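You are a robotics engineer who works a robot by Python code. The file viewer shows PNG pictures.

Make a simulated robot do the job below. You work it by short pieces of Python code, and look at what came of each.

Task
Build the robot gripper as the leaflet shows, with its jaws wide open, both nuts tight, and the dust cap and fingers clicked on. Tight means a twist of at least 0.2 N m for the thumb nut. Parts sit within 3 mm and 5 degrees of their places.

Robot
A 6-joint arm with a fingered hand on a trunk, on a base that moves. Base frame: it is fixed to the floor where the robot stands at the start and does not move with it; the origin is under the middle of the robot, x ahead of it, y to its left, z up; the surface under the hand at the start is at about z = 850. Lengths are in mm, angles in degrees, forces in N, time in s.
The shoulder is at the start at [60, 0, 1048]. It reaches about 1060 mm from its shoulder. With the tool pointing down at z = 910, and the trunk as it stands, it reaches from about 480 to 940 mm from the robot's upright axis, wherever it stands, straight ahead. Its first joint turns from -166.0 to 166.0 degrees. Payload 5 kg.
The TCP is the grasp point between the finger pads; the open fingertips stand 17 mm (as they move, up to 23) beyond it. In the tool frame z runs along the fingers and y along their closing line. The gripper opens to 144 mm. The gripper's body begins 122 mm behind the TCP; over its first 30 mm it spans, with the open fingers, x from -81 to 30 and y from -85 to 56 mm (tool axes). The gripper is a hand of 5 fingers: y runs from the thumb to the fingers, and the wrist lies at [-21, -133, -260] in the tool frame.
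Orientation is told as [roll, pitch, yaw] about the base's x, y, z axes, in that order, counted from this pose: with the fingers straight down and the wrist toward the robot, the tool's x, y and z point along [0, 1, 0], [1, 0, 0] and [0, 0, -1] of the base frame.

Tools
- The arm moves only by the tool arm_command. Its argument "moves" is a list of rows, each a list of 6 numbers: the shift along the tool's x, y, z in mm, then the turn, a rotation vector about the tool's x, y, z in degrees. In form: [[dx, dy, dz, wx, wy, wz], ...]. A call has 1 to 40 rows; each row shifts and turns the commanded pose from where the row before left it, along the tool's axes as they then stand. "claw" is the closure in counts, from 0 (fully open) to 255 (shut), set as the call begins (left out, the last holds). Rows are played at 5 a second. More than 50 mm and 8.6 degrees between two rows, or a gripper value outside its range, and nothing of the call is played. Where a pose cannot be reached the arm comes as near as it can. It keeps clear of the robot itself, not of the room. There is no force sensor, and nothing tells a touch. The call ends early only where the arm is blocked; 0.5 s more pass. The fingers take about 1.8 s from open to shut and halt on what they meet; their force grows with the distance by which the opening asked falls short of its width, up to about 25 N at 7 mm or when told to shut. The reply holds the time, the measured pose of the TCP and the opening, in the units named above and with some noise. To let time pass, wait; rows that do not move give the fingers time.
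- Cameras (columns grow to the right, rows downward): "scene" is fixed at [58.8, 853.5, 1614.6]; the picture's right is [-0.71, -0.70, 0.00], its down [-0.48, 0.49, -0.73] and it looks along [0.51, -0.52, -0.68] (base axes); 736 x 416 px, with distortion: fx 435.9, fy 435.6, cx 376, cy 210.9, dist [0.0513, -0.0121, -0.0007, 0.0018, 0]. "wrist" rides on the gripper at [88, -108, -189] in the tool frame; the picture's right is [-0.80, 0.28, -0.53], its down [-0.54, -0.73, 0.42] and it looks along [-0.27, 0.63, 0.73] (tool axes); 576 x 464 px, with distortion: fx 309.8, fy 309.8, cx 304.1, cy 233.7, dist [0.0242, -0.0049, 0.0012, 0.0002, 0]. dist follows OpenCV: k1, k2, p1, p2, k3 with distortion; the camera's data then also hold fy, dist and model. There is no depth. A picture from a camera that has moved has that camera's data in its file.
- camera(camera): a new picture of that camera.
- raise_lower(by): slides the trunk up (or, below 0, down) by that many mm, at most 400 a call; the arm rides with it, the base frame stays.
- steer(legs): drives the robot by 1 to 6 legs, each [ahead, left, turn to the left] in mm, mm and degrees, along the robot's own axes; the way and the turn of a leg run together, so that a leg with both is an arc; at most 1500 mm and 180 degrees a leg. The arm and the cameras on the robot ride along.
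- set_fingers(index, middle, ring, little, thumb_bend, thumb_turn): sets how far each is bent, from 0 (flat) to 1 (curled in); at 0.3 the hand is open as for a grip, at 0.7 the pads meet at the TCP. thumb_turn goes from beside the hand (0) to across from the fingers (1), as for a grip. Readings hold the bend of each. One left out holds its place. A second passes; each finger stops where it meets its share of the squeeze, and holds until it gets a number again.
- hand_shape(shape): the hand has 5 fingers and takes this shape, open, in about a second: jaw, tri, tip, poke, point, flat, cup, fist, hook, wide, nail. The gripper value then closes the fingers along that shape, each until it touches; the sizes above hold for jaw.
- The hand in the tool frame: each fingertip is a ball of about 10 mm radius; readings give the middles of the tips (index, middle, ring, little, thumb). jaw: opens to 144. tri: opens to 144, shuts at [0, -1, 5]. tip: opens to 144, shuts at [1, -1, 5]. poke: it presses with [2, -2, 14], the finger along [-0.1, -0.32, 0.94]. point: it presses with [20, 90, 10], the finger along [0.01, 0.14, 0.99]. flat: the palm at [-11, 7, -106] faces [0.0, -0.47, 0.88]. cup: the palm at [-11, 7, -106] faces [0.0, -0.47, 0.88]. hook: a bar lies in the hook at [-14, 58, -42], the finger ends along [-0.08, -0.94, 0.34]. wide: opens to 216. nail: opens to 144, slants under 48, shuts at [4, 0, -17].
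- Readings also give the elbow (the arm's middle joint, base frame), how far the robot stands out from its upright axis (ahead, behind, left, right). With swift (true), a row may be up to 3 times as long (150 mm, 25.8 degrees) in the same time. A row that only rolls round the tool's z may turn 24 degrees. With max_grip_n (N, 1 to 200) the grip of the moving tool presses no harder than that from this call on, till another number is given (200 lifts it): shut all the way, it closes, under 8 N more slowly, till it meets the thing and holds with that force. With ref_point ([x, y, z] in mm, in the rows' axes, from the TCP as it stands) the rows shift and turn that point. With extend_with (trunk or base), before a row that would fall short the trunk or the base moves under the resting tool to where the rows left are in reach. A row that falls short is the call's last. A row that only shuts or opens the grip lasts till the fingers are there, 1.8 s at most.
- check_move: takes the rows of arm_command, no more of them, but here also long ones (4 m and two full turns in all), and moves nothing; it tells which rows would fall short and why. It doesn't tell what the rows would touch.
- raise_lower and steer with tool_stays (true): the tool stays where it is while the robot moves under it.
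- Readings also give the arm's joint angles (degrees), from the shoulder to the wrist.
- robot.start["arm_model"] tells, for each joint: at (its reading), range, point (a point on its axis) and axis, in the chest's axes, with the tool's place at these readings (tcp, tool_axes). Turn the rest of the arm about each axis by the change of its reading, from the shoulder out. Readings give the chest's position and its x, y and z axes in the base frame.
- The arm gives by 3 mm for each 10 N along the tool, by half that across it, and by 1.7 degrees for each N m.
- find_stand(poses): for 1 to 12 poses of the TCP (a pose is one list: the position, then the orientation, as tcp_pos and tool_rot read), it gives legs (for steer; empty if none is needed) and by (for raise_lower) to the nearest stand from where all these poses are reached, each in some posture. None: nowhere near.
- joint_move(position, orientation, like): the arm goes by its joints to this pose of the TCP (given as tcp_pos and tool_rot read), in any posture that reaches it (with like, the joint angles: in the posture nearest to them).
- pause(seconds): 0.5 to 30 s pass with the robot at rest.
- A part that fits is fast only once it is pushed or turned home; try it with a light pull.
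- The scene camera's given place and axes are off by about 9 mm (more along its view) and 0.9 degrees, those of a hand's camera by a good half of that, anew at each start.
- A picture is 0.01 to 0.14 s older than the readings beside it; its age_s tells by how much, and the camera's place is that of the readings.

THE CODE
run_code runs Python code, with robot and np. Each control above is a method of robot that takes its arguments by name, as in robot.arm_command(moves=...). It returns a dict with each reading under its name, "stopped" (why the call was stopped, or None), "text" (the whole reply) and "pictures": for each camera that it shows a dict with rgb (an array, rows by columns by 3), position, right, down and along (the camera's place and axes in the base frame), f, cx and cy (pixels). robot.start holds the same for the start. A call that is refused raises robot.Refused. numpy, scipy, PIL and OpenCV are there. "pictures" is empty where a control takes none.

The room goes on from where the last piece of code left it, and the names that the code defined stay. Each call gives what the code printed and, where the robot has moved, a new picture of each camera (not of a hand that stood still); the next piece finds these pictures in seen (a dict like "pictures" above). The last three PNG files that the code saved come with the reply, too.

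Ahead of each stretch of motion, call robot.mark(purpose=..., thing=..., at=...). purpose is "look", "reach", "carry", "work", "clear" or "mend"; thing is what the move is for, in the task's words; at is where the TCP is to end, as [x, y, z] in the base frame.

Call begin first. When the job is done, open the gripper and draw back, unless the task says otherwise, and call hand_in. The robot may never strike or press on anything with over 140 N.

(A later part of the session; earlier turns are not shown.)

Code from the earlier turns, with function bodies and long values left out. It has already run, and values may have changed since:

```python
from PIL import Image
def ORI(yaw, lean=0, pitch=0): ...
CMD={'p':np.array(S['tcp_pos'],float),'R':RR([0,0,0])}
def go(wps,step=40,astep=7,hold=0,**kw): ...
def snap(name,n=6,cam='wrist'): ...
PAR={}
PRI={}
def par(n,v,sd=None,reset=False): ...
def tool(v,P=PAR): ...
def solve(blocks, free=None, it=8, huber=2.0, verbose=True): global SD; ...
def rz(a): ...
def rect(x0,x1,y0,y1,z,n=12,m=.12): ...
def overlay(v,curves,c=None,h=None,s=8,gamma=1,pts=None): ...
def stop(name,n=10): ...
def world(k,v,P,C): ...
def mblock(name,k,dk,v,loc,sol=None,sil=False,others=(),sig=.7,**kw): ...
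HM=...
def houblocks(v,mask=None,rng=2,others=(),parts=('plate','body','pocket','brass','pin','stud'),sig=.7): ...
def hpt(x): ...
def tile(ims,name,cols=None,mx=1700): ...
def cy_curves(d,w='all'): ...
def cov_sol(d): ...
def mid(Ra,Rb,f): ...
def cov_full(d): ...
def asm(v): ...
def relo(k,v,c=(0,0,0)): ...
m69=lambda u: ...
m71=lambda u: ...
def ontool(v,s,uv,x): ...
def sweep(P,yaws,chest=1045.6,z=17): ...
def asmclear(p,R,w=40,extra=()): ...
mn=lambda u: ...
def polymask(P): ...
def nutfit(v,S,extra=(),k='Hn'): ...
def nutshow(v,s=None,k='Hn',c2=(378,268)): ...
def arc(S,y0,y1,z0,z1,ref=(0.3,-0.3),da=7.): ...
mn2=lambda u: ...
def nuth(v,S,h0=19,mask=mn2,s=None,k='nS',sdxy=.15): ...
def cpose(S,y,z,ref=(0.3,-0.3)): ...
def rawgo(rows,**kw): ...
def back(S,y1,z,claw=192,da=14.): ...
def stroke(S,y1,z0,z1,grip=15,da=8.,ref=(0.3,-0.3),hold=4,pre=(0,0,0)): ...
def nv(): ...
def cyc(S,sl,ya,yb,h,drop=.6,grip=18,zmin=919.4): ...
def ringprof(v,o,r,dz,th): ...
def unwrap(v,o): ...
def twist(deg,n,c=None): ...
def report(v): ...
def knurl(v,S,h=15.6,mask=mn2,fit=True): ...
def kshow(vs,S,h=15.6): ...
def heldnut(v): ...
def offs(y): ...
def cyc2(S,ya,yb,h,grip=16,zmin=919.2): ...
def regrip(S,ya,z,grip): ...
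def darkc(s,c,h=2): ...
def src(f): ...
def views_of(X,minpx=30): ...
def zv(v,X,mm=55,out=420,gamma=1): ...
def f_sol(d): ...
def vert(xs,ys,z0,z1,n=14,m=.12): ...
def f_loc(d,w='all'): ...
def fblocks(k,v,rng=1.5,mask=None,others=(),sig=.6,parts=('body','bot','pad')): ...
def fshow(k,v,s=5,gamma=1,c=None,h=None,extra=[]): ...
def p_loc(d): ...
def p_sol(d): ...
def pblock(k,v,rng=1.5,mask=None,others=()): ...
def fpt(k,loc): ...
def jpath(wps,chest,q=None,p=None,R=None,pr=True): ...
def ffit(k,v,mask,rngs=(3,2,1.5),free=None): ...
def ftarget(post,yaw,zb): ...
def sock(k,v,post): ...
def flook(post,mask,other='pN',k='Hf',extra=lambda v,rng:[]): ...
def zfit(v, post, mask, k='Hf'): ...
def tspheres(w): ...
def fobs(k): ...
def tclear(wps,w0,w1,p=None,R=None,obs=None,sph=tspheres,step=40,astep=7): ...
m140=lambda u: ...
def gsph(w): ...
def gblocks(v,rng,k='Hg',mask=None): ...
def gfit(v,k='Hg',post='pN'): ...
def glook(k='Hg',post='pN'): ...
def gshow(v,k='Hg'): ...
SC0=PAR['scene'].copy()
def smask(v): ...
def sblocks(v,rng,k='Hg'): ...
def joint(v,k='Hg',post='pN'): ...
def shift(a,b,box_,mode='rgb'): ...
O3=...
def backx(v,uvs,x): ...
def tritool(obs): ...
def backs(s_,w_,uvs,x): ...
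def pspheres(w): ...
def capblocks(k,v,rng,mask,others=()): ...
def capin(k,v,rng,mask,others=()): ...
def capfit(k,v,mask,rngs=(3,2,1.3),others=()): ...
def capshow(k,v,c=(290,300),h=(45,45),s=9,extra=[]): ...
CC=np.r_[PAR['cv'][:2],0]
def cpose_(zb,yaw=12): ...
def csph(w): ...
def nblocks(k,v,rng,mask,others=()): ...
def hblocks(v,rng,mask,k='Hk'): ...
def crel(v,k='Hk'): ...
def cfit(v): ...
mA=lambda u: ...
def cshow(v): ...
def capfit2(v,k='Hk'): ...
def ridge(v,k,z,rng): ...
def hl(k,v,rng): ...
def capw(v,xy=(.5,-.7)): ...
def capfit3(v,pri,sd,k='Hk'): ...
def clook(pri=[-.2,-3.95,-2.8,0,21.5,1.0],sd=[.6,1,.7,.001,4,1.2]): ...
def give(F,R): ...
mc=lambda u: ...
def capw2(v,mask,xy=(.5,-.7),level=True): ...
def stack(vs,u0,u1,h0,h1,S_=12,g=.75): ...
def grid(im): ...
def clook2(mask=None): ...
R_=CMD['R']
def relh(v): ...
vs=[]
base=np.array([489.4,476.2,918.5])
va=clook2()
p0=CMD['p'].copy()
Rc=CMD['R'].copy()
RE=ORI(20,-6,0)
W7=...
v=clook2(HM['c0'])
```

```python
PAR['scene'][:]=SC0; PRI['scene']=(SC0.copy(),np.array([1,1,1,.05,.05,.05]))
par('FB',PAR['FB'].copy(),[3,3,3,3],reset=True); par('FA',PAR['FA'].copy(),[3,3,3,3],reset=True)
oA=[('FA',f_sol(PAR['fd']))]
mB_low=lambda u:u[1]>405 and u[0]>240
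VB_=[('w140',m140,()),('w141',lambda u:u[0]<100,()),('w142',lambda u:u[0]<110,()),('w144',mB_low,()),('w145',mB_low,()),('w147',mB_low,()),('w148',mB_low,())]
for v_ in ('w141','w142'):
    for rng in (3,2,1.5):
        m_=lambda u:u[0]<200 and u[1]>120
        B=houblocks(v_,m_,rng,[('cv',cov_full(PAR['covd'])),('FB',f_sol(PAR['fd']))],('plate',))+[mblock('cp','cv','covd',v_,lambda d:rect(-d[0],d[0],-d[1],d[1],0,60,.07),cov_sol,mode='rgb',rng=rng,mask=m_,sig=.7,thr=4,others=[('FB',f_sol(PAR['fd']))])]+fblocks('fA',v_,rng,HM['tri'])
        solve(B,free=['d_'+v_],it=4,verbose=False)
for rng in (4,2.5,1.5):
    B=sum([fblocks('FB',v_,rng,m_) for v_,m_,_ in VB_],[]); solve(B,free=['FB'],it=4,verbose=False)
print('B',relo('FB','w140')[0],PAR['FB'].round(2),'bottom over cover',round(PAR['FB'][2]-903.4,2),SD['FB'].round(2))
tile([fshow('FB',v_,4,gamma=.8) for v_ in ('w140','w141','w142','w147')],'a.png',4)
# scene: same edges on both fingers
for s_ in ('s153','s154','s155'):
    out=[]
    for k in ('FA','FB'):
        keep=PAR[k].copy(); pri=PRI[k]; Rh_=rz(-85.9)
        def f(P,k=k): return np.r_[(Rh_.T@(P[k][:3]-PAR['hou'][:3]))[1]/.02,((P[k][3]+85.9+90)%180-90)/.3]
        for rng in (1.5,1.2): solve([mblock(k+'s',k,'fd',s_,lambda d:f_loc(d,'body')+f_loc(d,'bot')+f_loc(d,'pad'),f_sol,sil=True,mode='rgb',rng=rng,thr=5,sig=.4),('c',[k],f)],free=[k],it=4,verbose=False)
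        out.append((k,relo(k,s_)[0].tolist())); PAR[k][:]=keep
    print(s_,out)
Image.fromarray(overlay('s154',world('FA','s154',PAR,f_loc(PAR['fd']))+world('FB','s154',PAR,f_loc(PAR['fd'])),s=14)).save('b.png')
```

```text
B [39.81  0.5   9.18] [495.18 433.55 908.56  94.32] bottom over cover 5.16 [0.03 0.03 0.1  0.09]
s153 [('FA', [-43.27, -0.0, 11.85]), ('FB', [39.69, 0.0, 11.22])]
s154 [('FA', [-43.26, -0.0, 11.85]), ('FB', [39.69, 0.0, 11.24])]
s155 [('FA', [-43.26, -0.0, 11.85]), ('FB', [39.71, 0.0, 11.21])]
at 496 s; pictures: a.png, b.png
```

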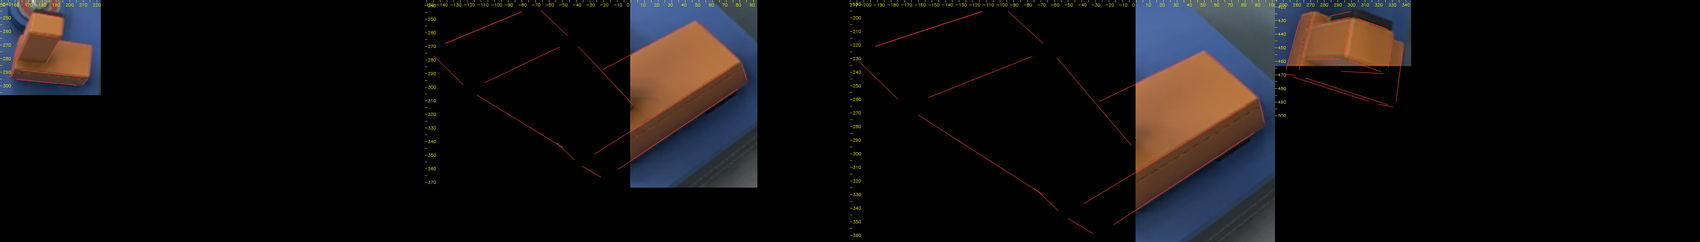

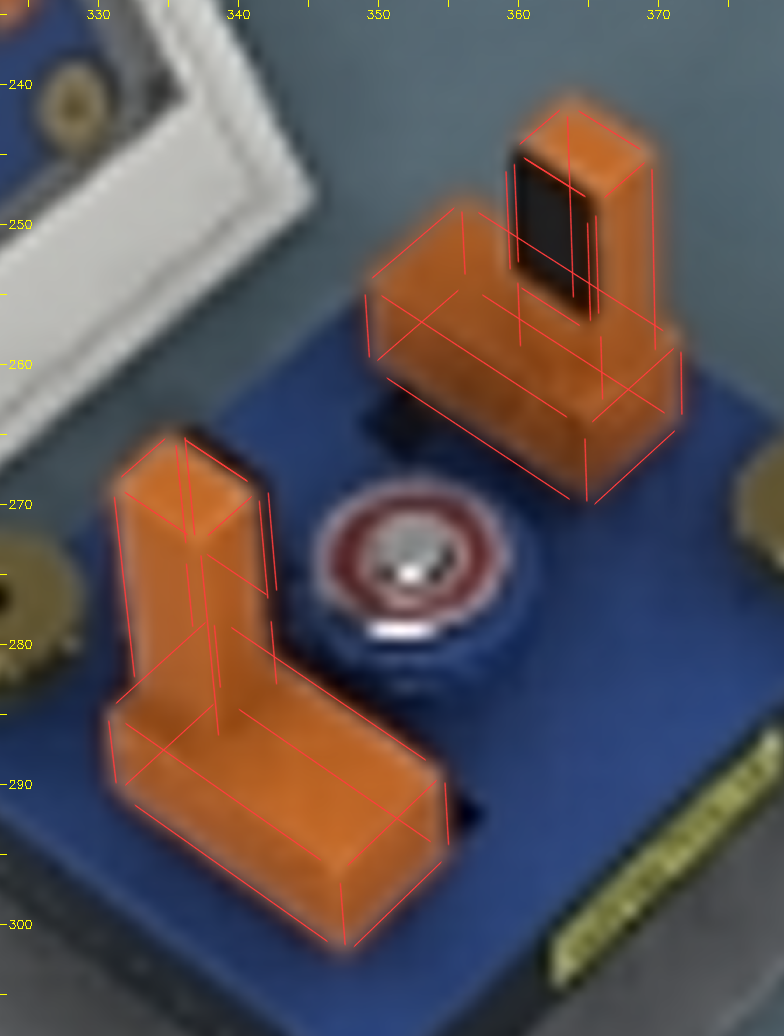

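```python
p0=CMD['p'].copy(); Rc=CMD['R'].copy(); RE=ORI(42,0,0); PE=np.array([435,385,1050.])
W7=[(p0+[0,0,12],Rc,12),(p0+[0,1,50],Rc,38),(np.array([485,478,1012.]),mid(Rc,RE,.15),40),(np.array([468,448,1040.]),mid(Rc,RE,.5),45),(PE,RE,40)]
tclear(W7,58,144,obs=O3,sph=pspheres); jpath(W7,948)
robot.mark(purpose='clear',thing='dust cap',at=[float(x) for x in PE])
go(W7,claw=0,max_grip_n=200,hold=1)
v=nv(); stop(v); s_='s'+v[1:]; snap(s_,8,'scene')
tile([zv(v,hpt((0,0,25)),mm=85,out=850,gamma=.8),zv(s_,hpt((0,0,15)),mm=85,out=850,gamma=.8)],'a.png')
```

```text
9 rows {'leaf': (72.6, 0, 0), 'Bb': (26.1, 0, 0), 'Bu': (14.9, 16, 0), 'Ab': (23.1, 6, 0), 'Au': (18.5, 11, 0), 'S2': (15.1, 1, 0), 'S1': (20.8, 5, 0)}
err 0.0 end [-44.  -8.   0. 102. -17.  57. -12.] min|q5| 57.0 maxstep [ 4.  6.  0.  6. 11.  6. 12.]
t 498.4 stop None tcp [436.8, 386.1, 1054.5] [-0.2, 0.1, 42.0] cmd [ 435.  385. 1050.] [-0.  0. 42.] w 129.2 J [-43.9, -7.6, 0.0, 101.2, -17.0, 57.7, -12.9]
w179 t [ 437.5   384.82 1052.47] [-0.25  0.15 41.91] read-cmd [1.8 1.1 4.5] cam-cmd [ 3.3 -0.7  2.9] tips [0.5, 80.9, 3.5] [0.6, -82.7, 3.0]
at 502 s; pictures: scene, wrist, a.png
```

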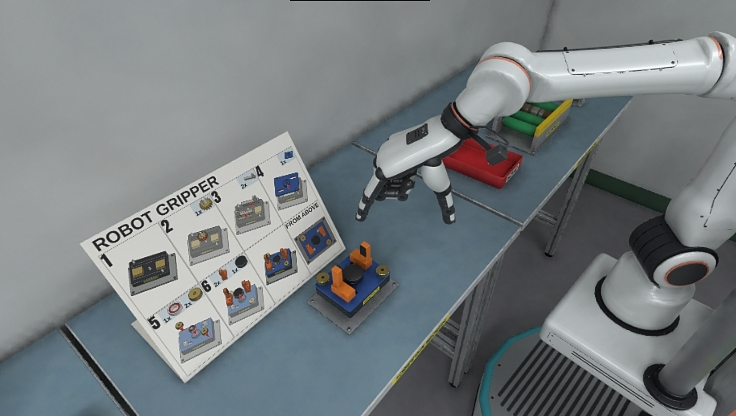

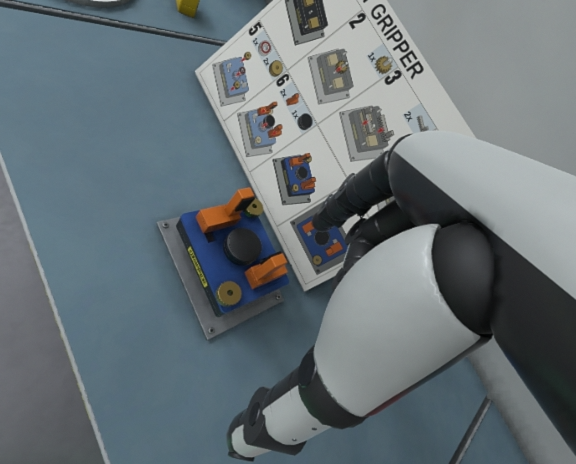

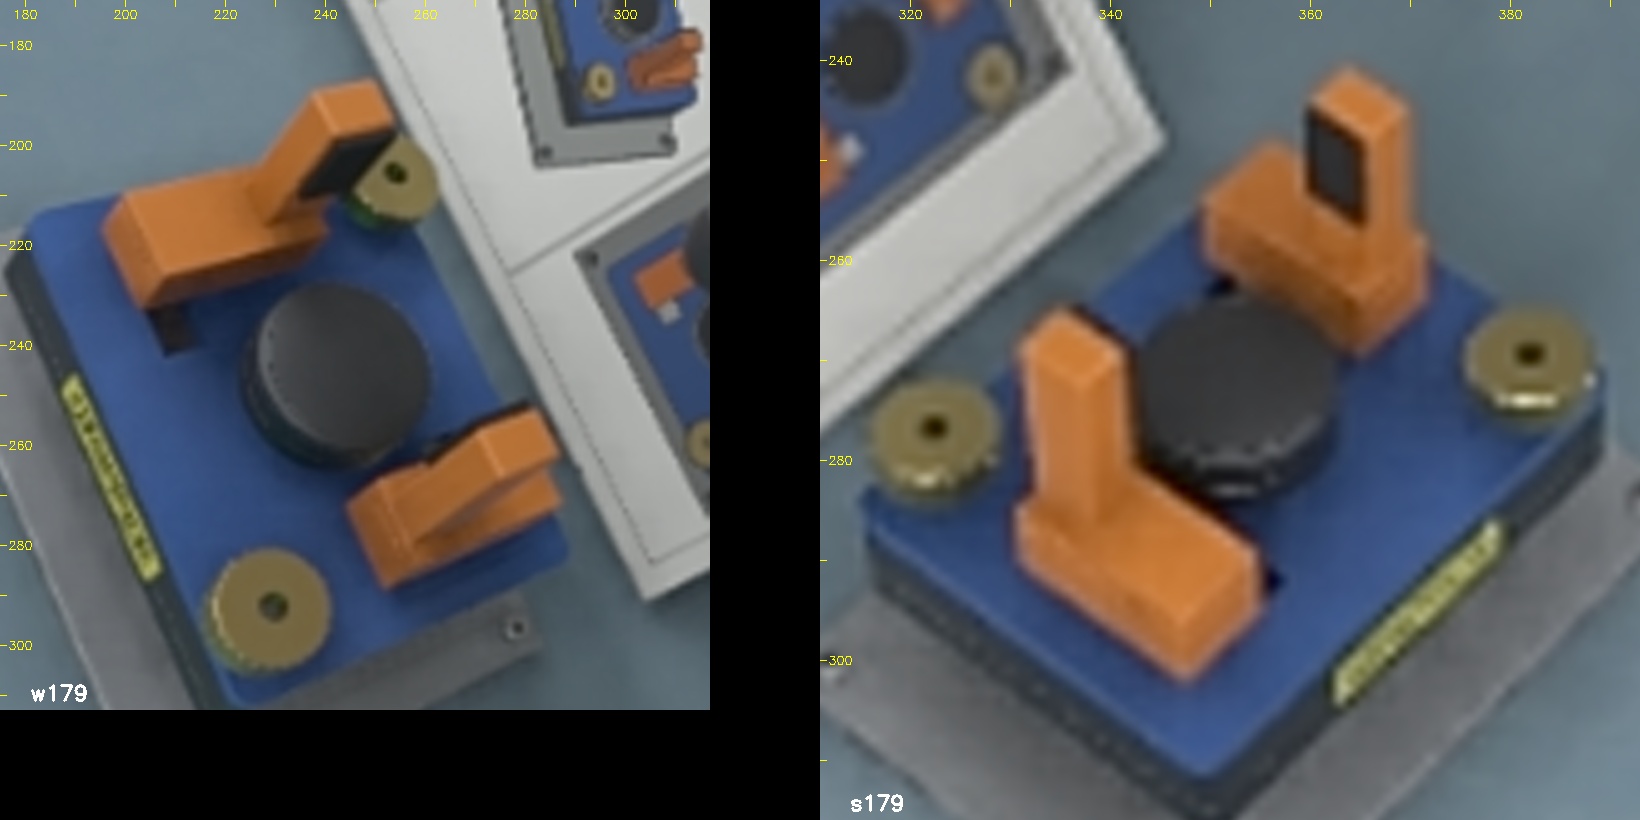

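```python
v='w179'; mF=lambda u:u[0]<300 and u[1]<350
for rng in (3,2,1.5): solve(hblocks(v,rng,mF,None),free=['d_'+v],it=4,verbose=False)
print(PAR['d_'+v].round(2))
for k in ('FA','FB'):
    keep=PAR[k].copy(); par(k,np.r_[keep[:2],903.4+4.7,keep[3]],[3,3,.3,3],reset=True)
    for rng in (2.5,1.5): solve(fblocks(k,v,rng,mF),free=[k],it=4,verbose=False)
    print(k,relo(k,v)[0],'yaw',round((PAR[k][3]+85.9+90)%180-90,1))
par('CP',np.r_[CC[:2],903.4+20,0,0,0],[2,2,.3,.001,2,2],reset=True)
for rng in (2.5,1.5): solve(capblocks('CP',v,rng,mF,[('FB',f_sol(PAR['fd']))]),free=['CP'],it=4,verbose=False)
print('cap',relo('CP',v))
for nm,b in (('nut1',(374,390,263,278)),('nut2',(315,331,270,286)),('A',(330,356,284,304)),('B',(362,374,240,270)),('leaflet',(170,330,170,330))): print(nm,'shift since before the cap',shift('s154','s179',b) if nm!='leaflet' else shift('s0','s179',(120,230,230,370)))
print('nuts since tightening',shift('s133','s179',(374,390,263,278)),shift('s133','s179',(315,331,270,286)))
Image.fromarray(fshow('FA',v,7,c=(235,255),h=(75,80),gamma=.8,extra=world('FB',v,PAR,f_loc(PAR['fd'],'body'))+world('CP',v,PAR,cy_curves(PAR['capd'],'top')))).save('a.png')
```

```text
[ 2.39  0.59  0.28 -0.03 -0.   -0.06]
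FA [-42.38   1.01   8.71] yaw 0.5
FB [40.51  0.68  8.72] yaw 0.6
cap (array([ 0.53,  0.19, 24.18]), 'lean', array([-1. , -1.2]))
nut1 shift since before the cap [ 0.   -0.01]
nut2 shift since before the cap [-0.03 -0.01]
A shift since before the cap [0.   0.01]
B shift since before the cap [0. 0.]
leaflet shift since before the cap [ 0. -0.]
nuts since tightening [-0.02 -0.07] [ 0.01 -0.01]
at 502 s; pictures: a.png
```

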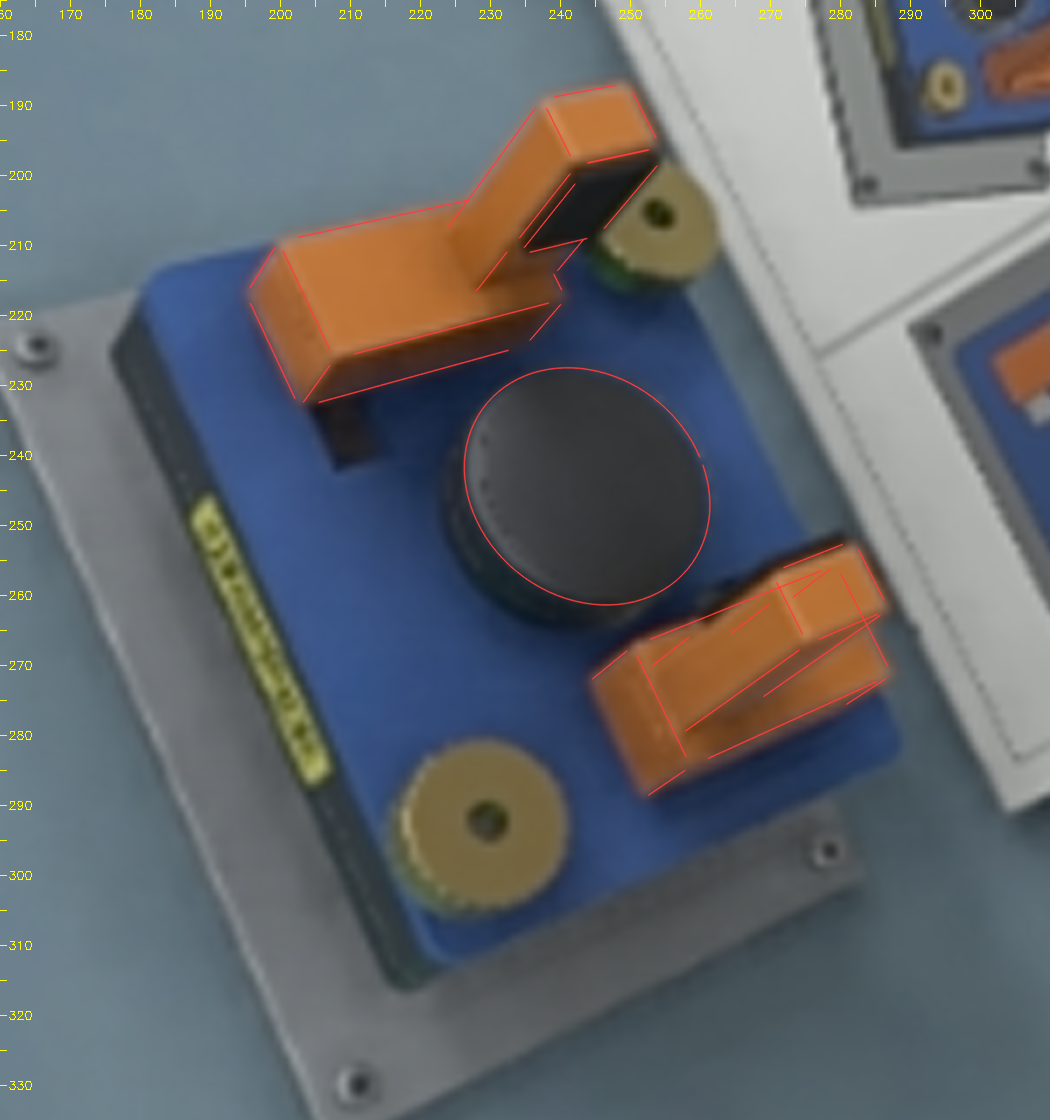

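Request:
hand_in()

```text
Handed in.
```

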